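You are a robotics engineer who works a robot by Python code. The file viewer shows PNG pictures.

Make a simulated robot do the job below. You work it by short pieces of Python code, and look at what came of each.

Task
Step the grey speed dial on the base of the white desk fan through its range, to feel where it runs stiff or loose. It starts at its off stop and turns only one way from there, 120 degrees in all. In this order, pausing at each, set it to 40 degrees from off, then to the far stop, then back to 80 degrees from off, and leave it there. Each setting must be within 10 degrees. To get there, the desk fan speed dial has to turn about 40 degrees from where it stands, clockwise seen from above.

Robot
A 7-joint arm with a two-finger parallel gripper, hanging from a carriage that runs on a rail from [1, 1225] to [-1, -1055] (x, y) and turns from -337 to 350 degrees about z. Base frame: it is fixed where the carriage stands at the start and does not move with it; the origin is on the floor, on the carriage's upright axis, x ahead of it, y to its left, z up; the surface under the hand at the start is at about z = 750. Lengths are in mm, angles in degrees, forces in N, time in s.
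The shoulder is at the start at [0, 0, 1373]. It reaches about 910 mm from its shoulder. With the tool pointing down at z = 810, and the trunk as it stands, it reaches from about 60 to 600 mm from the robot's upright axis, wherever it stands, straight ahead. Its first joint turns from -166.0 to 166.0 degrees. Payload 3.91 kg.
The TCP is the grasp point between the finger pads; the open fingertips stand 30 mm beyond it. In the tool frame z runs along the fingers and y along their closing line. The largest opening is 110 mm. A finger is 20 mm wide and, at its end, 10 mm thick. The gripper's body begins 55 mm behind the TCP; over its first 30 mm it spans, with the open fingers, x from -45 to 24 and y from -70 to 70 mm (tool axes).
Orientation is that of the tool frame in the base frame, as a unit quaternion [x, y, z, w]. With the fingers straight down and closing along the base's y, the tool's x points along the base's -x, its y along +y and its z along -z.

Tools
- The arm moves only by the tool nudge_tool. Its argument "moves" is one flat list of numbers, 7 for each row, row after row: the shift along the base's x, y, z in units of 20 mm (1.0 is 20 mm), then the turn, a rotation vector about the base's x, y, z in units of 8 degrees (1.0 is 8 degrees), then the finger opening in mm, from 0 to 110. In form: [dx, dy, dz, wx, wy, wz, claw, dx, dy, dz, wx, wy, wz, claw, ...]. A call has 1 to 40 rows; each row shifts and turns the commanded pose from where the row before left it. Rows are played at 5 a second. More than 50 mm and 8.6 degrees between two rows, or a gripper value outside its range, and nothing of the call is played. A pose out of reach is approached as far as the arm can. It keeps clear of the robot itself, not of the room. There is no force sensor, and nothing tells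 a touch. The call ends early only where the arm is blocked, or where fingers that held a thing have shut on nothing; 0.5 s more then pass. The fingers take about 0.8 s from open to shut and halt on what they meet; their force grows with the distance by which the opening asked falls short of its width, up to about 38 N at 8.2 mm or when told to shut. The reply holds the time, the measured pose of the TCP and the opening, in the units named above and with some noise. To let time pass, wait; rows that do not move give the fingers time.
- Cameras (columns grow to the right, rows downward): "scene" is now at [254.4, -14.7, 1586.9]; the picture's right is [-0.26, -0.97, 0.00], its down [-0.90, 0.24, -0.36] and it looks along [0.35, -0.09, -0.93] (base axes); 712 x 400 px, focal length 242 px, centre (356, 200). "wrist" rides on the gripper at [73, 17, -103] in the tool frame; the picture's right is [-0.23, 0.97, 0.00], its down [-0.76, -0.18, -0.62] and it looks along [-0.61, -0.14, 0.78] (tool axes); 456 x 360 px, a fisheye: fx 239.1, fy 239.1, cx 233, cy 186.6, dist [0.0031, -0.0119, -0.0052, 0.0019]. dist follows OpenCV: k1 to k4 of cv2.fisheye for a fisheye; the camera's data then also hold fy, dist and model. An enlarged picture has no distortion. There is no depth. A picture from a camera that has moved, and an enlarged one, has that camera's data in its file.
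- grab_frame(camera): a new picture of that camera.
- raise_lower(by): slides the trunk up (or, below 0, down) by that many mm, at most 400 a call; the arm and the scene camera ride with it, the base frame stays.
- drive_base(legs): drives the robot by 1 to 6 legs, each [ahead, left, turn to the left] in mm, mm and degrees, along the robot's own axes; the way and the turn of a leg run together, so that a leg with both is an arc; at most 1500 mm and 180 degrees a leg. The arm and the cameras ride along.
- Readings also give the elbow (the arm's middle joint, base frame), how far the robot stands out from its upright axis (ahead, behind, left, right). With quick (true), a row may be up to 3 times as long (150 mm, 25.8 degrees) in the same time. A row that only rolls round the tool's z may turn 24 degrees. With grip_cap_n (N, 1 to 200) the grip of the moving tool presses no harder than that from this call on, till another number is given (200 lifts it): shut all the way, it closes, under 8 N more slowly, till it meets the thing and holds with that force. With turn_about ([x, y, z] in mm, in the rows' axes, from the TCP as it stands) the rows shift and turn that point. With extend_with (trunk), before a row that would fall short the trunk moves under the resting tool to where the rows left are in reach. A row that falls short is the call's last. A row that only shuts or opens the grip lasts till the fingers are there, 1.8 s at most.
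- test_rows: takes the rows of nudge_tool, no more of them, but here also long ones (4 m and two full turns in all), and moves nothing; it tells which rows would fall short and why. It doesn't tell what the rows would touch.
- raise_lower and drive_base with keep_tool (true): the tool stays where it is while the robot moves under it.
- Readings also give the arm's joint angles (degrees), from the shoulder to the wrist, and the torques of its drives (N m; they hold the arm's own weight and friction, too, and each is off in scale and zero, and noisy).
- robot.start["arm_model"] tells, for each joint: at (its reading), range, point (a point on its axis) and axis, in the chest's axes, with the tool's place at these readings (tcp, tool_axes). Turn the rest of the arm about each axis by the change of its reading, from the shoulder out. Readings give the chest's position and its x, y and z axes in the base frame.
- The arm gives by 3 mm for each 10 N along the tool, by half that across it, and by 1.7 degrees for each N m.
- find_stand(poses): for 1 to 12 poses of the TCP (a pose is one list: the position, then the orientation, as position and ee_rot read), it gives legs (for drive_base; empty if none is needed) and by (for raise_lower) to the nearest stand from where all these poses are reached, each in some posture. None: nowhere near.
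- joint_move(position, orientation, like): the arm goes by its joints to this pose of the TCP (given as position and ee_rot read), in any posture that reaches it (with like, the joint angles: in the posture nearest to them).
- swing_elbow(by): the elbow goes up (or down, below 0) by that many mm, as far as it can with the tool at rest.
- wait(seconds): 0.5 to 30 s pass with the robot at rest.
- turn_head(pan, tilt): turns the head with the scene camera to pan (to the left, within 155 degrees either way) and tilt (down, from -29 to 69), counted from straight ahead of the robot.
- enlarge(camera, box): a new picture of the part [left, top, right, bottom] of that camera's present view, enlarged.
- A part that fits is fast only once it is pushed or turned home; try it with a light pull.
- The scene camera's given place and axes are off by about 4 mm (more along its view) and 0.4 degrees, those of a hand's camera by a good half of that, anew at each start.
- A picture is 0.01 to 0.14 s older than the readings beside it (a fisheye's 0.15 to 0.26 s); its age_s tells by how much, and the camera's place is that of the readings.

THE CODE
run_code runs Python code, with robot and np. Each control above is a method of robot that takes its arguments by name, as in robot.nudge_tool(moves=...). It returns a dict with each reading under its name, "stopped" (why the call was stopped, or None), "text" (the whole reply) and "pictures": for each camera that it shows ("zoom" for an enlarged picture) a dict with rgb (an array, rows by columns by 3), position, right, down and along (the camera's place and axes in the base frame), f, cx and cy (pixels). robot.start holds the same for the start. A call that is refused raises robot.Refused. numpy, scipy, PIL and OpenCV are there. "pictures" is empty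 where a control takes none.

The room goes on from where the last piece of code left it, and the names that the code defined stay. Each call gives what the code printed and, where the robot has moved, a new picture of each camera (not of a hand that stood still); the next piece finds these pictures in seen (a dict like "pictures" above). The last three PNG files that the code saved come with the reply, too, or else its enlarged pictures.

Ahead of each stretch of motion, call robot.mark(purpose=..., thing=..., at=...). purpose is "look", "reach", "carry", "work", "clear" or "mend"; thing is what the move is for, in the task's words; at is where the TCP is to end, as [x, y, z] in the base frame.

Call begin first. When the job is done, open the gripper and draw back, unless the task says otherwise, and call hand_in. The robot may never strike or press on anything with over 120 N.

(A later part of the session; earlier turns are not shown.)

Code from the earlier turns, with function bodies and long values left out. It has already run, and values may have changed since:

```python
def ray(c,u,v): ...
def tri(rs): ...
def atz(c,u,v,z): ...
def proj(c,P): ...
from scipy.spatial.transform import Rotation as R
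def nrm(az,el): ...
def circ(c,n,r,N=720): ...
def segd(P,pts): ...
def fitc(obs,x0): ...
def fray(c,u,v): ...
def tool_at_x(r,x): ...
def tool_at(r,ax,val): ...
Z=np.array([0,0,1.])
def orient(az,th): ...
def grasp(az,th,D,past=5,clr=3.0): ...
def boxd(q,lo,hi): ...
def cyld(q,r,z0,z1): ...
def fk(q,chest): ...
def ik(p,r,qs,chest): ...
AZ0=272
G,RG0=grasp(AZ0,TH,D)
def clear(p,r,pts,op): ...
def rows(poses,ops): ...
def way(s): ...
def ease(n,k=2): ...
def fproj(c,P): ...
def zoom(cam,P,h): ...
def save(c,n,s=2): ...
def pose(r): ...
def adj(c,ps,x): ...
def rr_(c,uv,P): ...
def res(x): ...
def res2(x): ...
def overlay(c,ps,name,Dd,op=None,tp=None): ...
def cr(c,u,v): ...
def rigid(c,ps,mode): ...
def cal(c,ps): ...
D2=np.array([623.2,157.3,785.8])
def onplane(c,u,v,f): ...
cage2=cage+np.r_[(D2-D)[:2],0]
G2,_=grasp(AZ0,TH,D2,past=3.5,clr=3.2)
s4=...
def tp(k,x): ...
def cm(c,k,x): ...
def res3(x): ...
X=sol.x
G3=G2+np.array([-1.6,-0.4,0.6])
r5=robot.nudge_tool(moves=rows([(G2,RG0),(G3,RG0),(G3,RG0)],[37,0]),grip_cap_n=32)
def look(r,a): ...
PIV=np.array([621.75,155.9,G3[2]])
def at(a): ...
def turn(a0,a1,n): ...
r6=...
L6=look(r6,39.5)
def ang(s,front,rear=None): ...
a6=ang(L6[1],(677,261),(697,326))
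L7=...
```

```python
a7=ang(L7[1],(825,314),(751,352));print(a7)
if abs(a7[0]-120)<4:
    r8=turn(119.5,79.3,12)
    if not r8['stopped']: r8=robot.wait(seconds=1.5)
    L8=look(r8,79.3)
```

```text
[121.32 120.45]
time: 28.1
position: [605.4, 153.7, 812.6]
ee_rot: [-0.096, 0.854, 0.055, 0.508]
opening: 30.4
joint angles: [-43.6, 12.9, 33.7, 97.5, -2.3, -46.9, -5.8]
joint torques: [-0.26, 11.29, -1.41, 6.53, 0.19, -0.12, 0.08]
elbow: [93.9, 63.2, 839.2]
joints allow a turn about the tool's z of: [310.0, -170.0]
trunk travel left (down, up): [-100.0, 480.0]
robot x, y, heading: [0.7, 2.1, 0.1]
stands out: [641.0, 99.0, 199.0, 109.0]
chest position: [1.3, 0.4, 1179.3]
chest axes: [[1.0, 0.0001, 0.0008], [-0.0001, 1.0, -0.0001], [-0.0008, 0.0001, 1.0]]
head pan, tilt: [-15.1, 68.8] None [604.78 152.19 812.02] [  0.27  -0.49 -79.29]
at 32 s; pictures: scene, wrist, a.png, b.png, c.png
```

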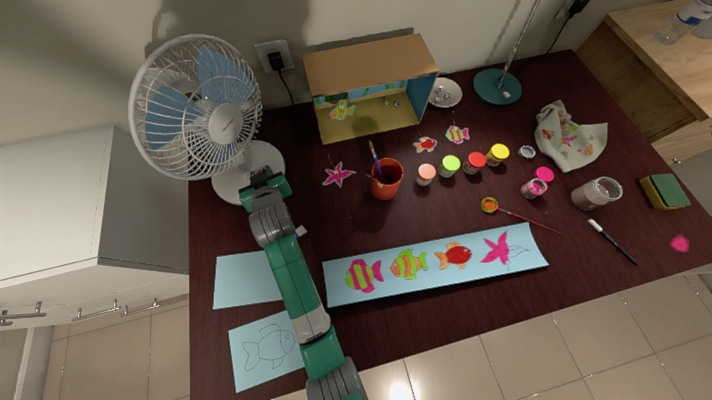

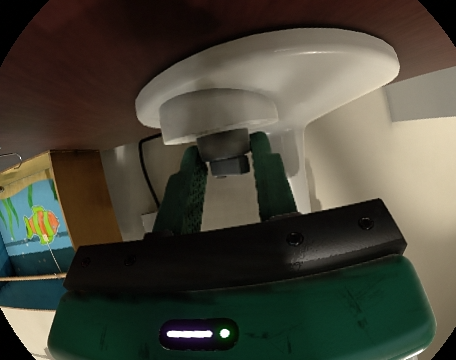

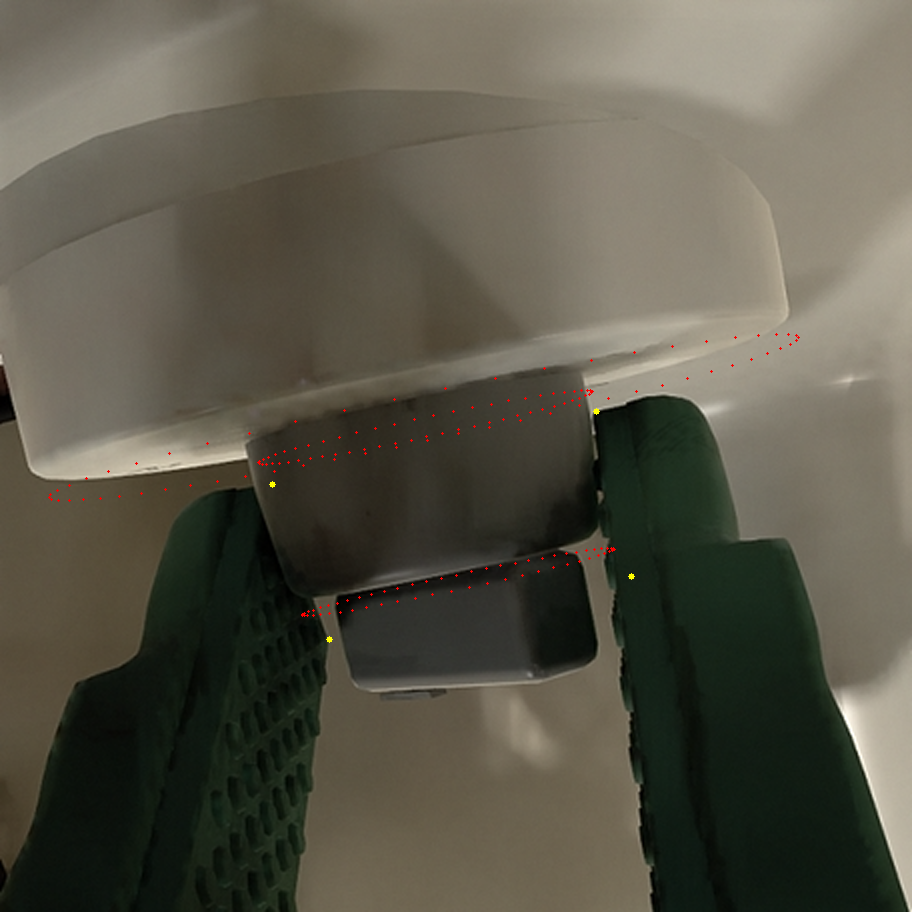

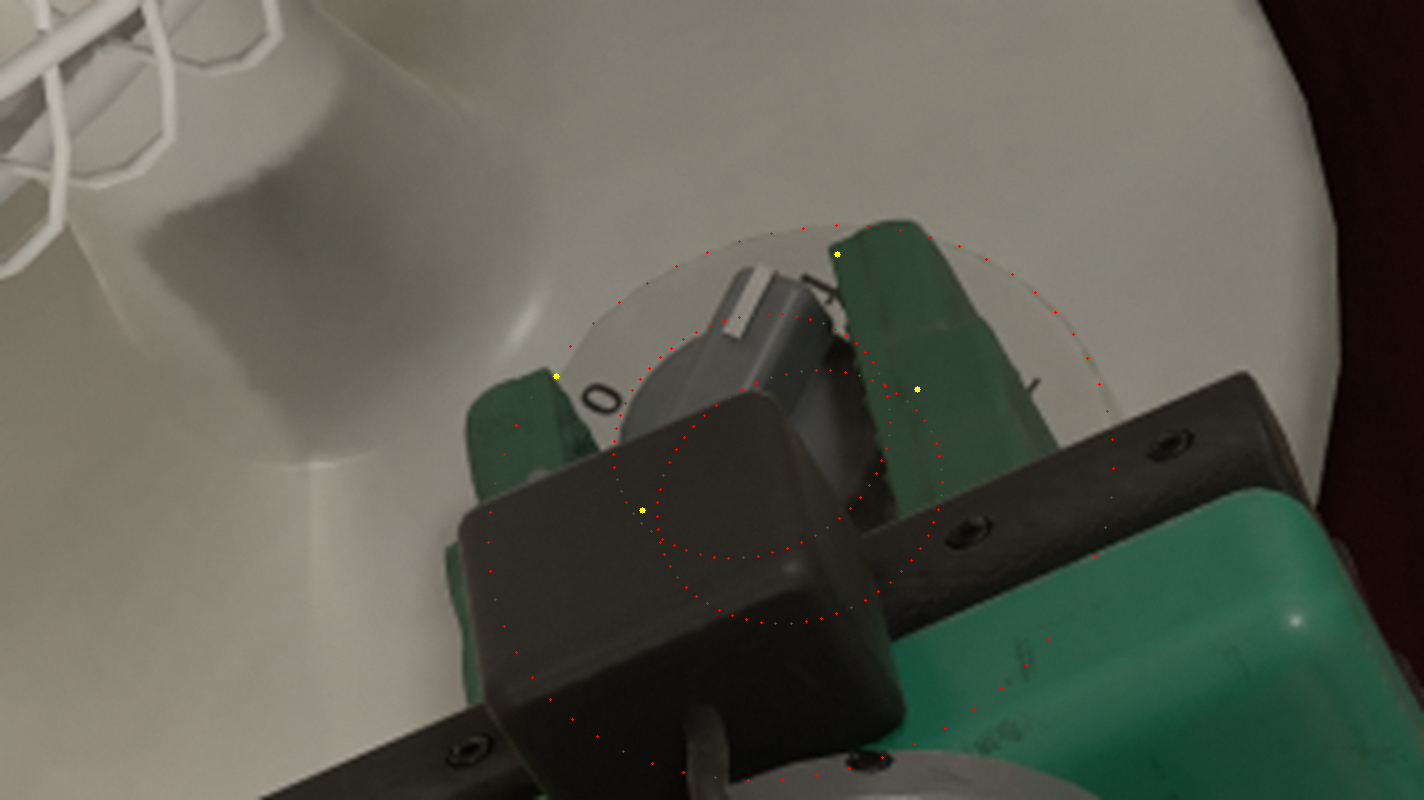

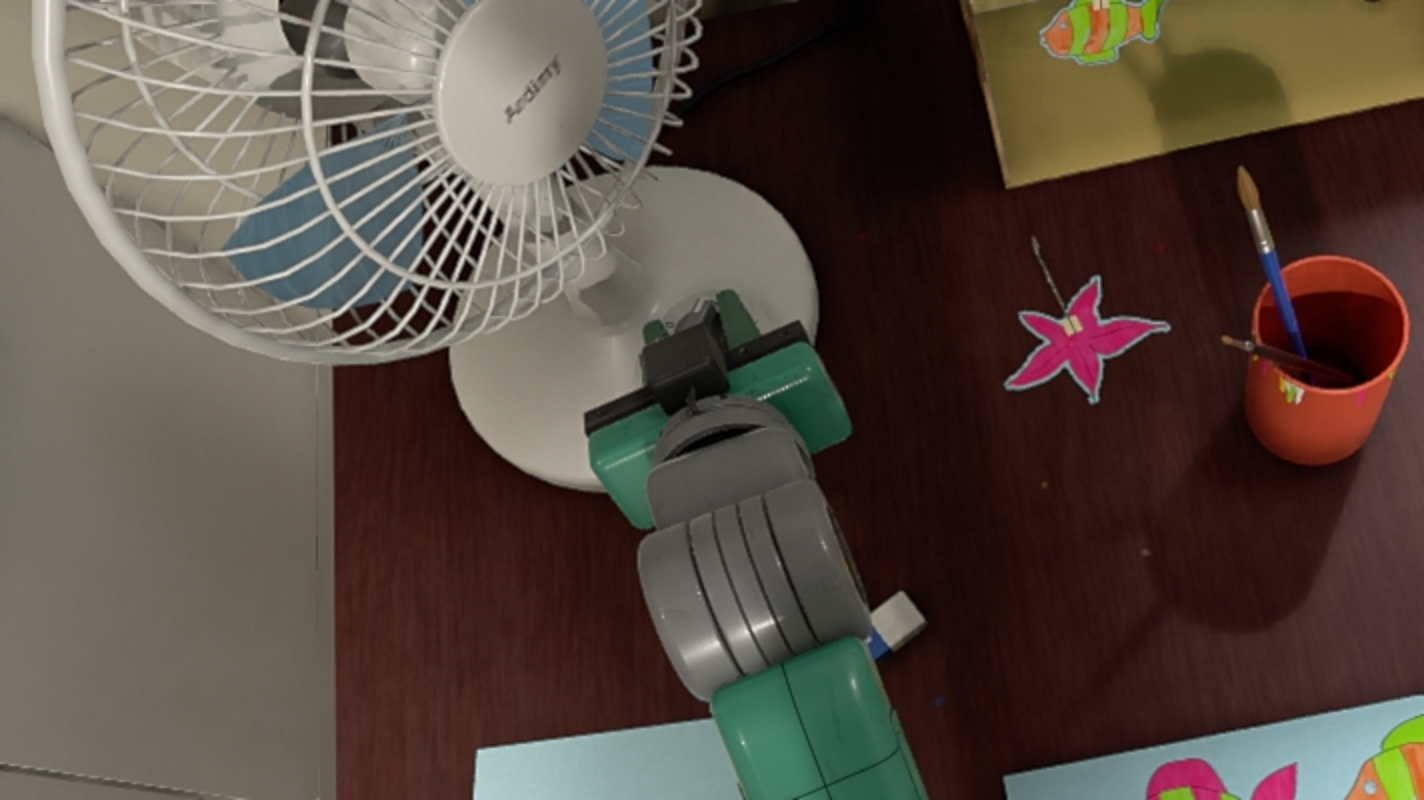

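```python
a8=ang(L8[1],(767,267),(731,336));print(a8)
if abs(a8[0]-80)<4:
    p,r=at(79.3);E=p-r.apply([0,0,130])+Z*10
    ps=[(p,r)]*2+[(p+(E-p)*s,r) for s in ease(8)[1:]]
    mv=rows(ps,[52]+[52,52]+[60]*6)
    print([round(clear(a,b,cage2,60)) for a,b in ps]);tx=robot.test_rows(moves=mv)['text'];print(tx)
    if 'would fall short' not in tx:
        robot.mark(purpose='clear',thing='desk fan speed dial',at=[float(x) for x in E])
        r9=robot.nudge_tool(moves=mv);print(r9['text'])
        s9=zoom('scene',D2+Z*15,16);overlay(s9,None,'a.png',X[27:30])
        w9=zoom('wrist',D2+Z*12,35);save(w9,'b.png')
```

```text
[81.18 80.28]
[31, 31, 32, 37, 46, 57, 59, 65, 70, 73]
every row is in reach
time: 36.1
position: [492.2, 128.5, 885.3]
ee_rot: [-0.093, 0.856, 0.055, 0.505]
opening: 59.5
joint angles: [-47.1, -2.6, 30.5, 126.5, -3.3, -63.4, 4.7]
joint torques: [0.53, 8.82, 0.22, 8.36, -0.09, 1.01, 0.01]
elbow: [25.0, -2.9, 819.0]
joints allow a turn about the tool's z of: [160.0, -170.0]
trunk travel left (down, up): [-100.0, 480.0]
robot x, y, heading: [0.7, 2.1, 0.1]
stands out: [530.0, 100.0, 176.0, 109.0]
chest position: [-0.3, 0.6, 1179.2]
chest axes: [[1.0, 0.0, 0.0], [0.0, 1.0, 0.0], [0.0, 0.0, 1.0]]
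head pan, tilt: [-15.1, 68.8]
at 37 s; pictures: scene, wrist, a.png, b.png
```

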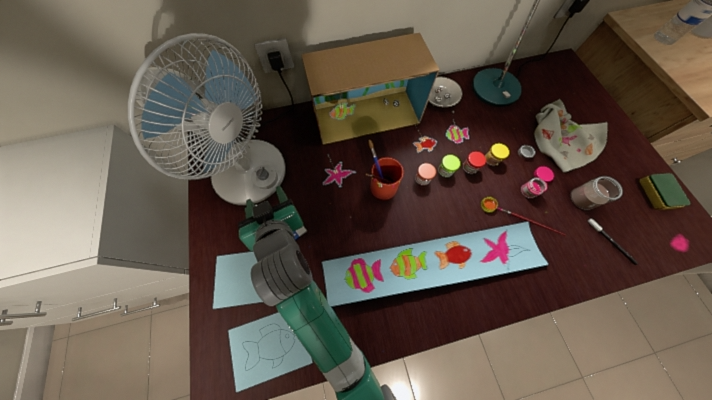

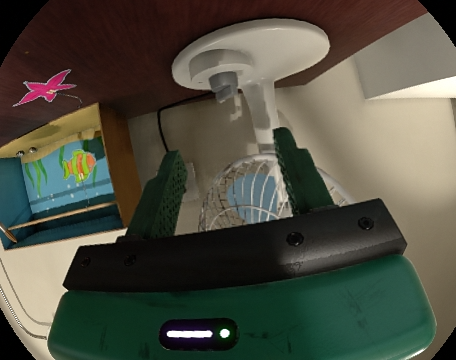

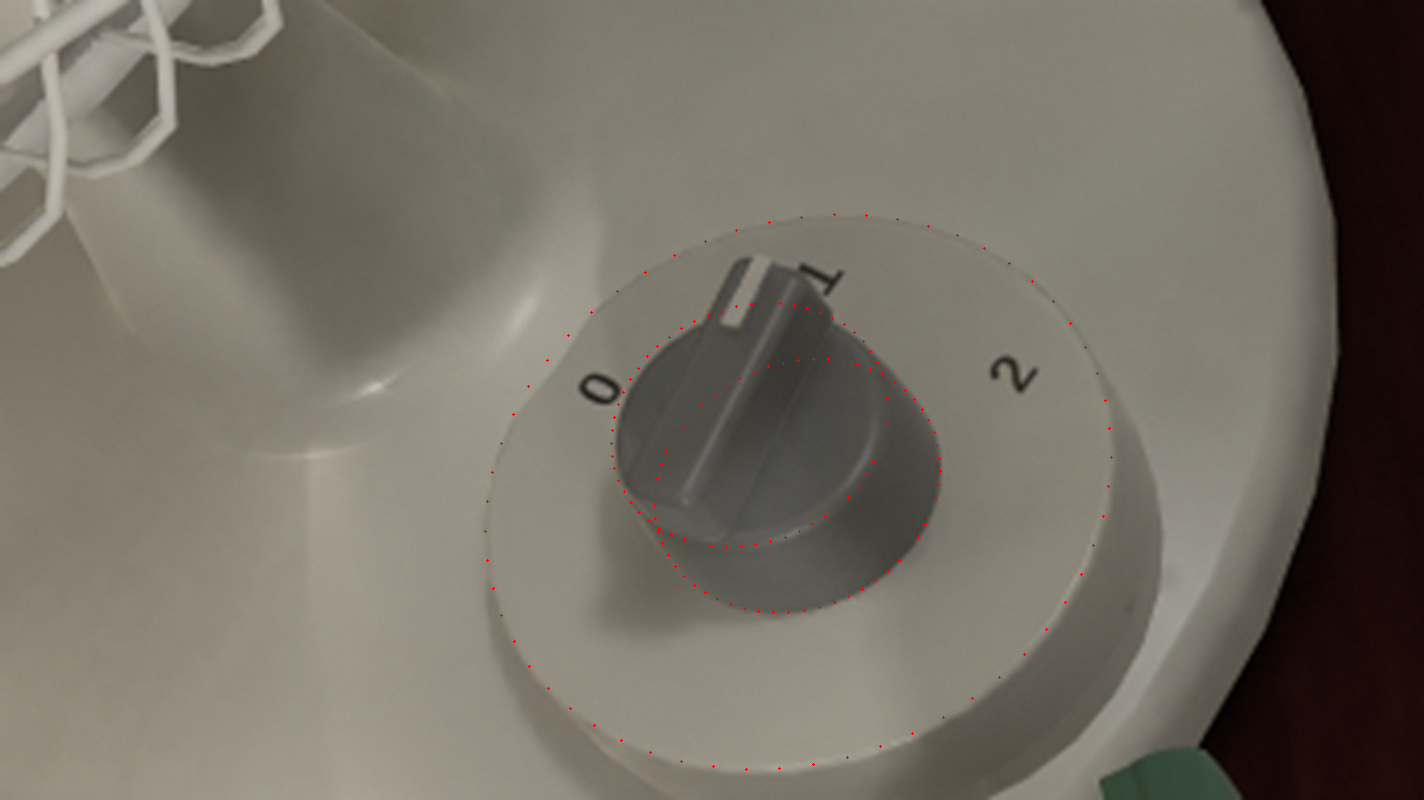

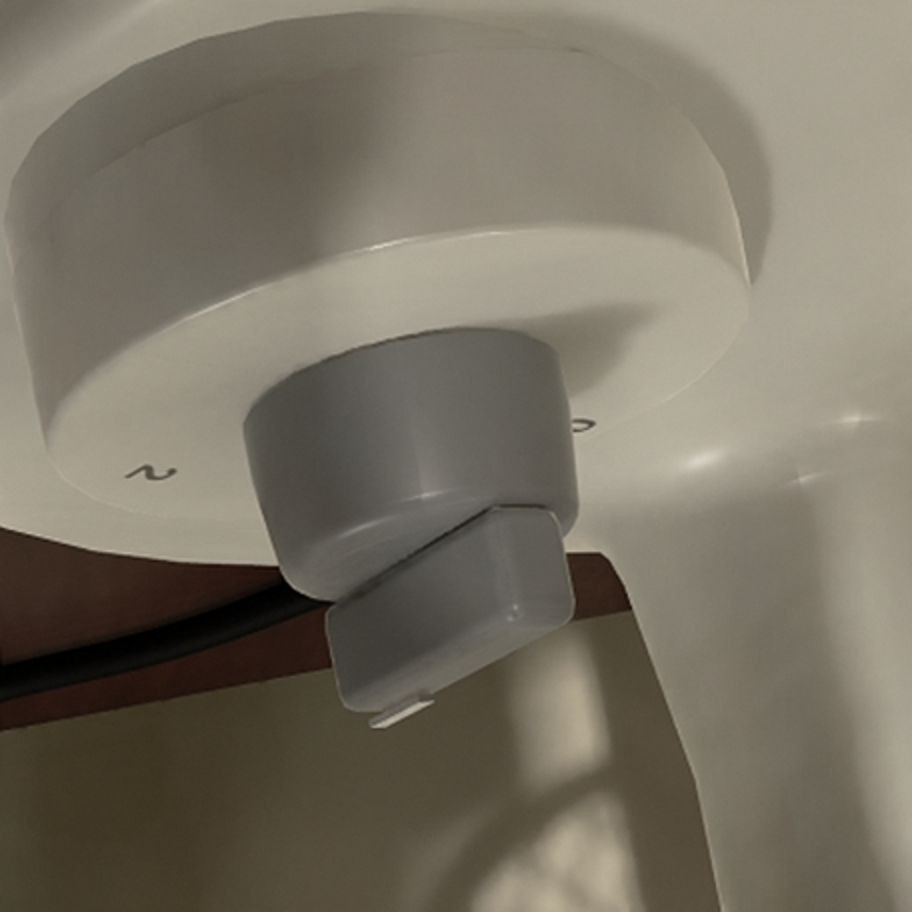

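```python
print(ang(s9,(763,256),(729,326)))
```

```text
[80.34 78.6 ]
at 37 s; pictures: none, as the robot has not moved
```

Request:
hand_in()

```text
Handed in.
```

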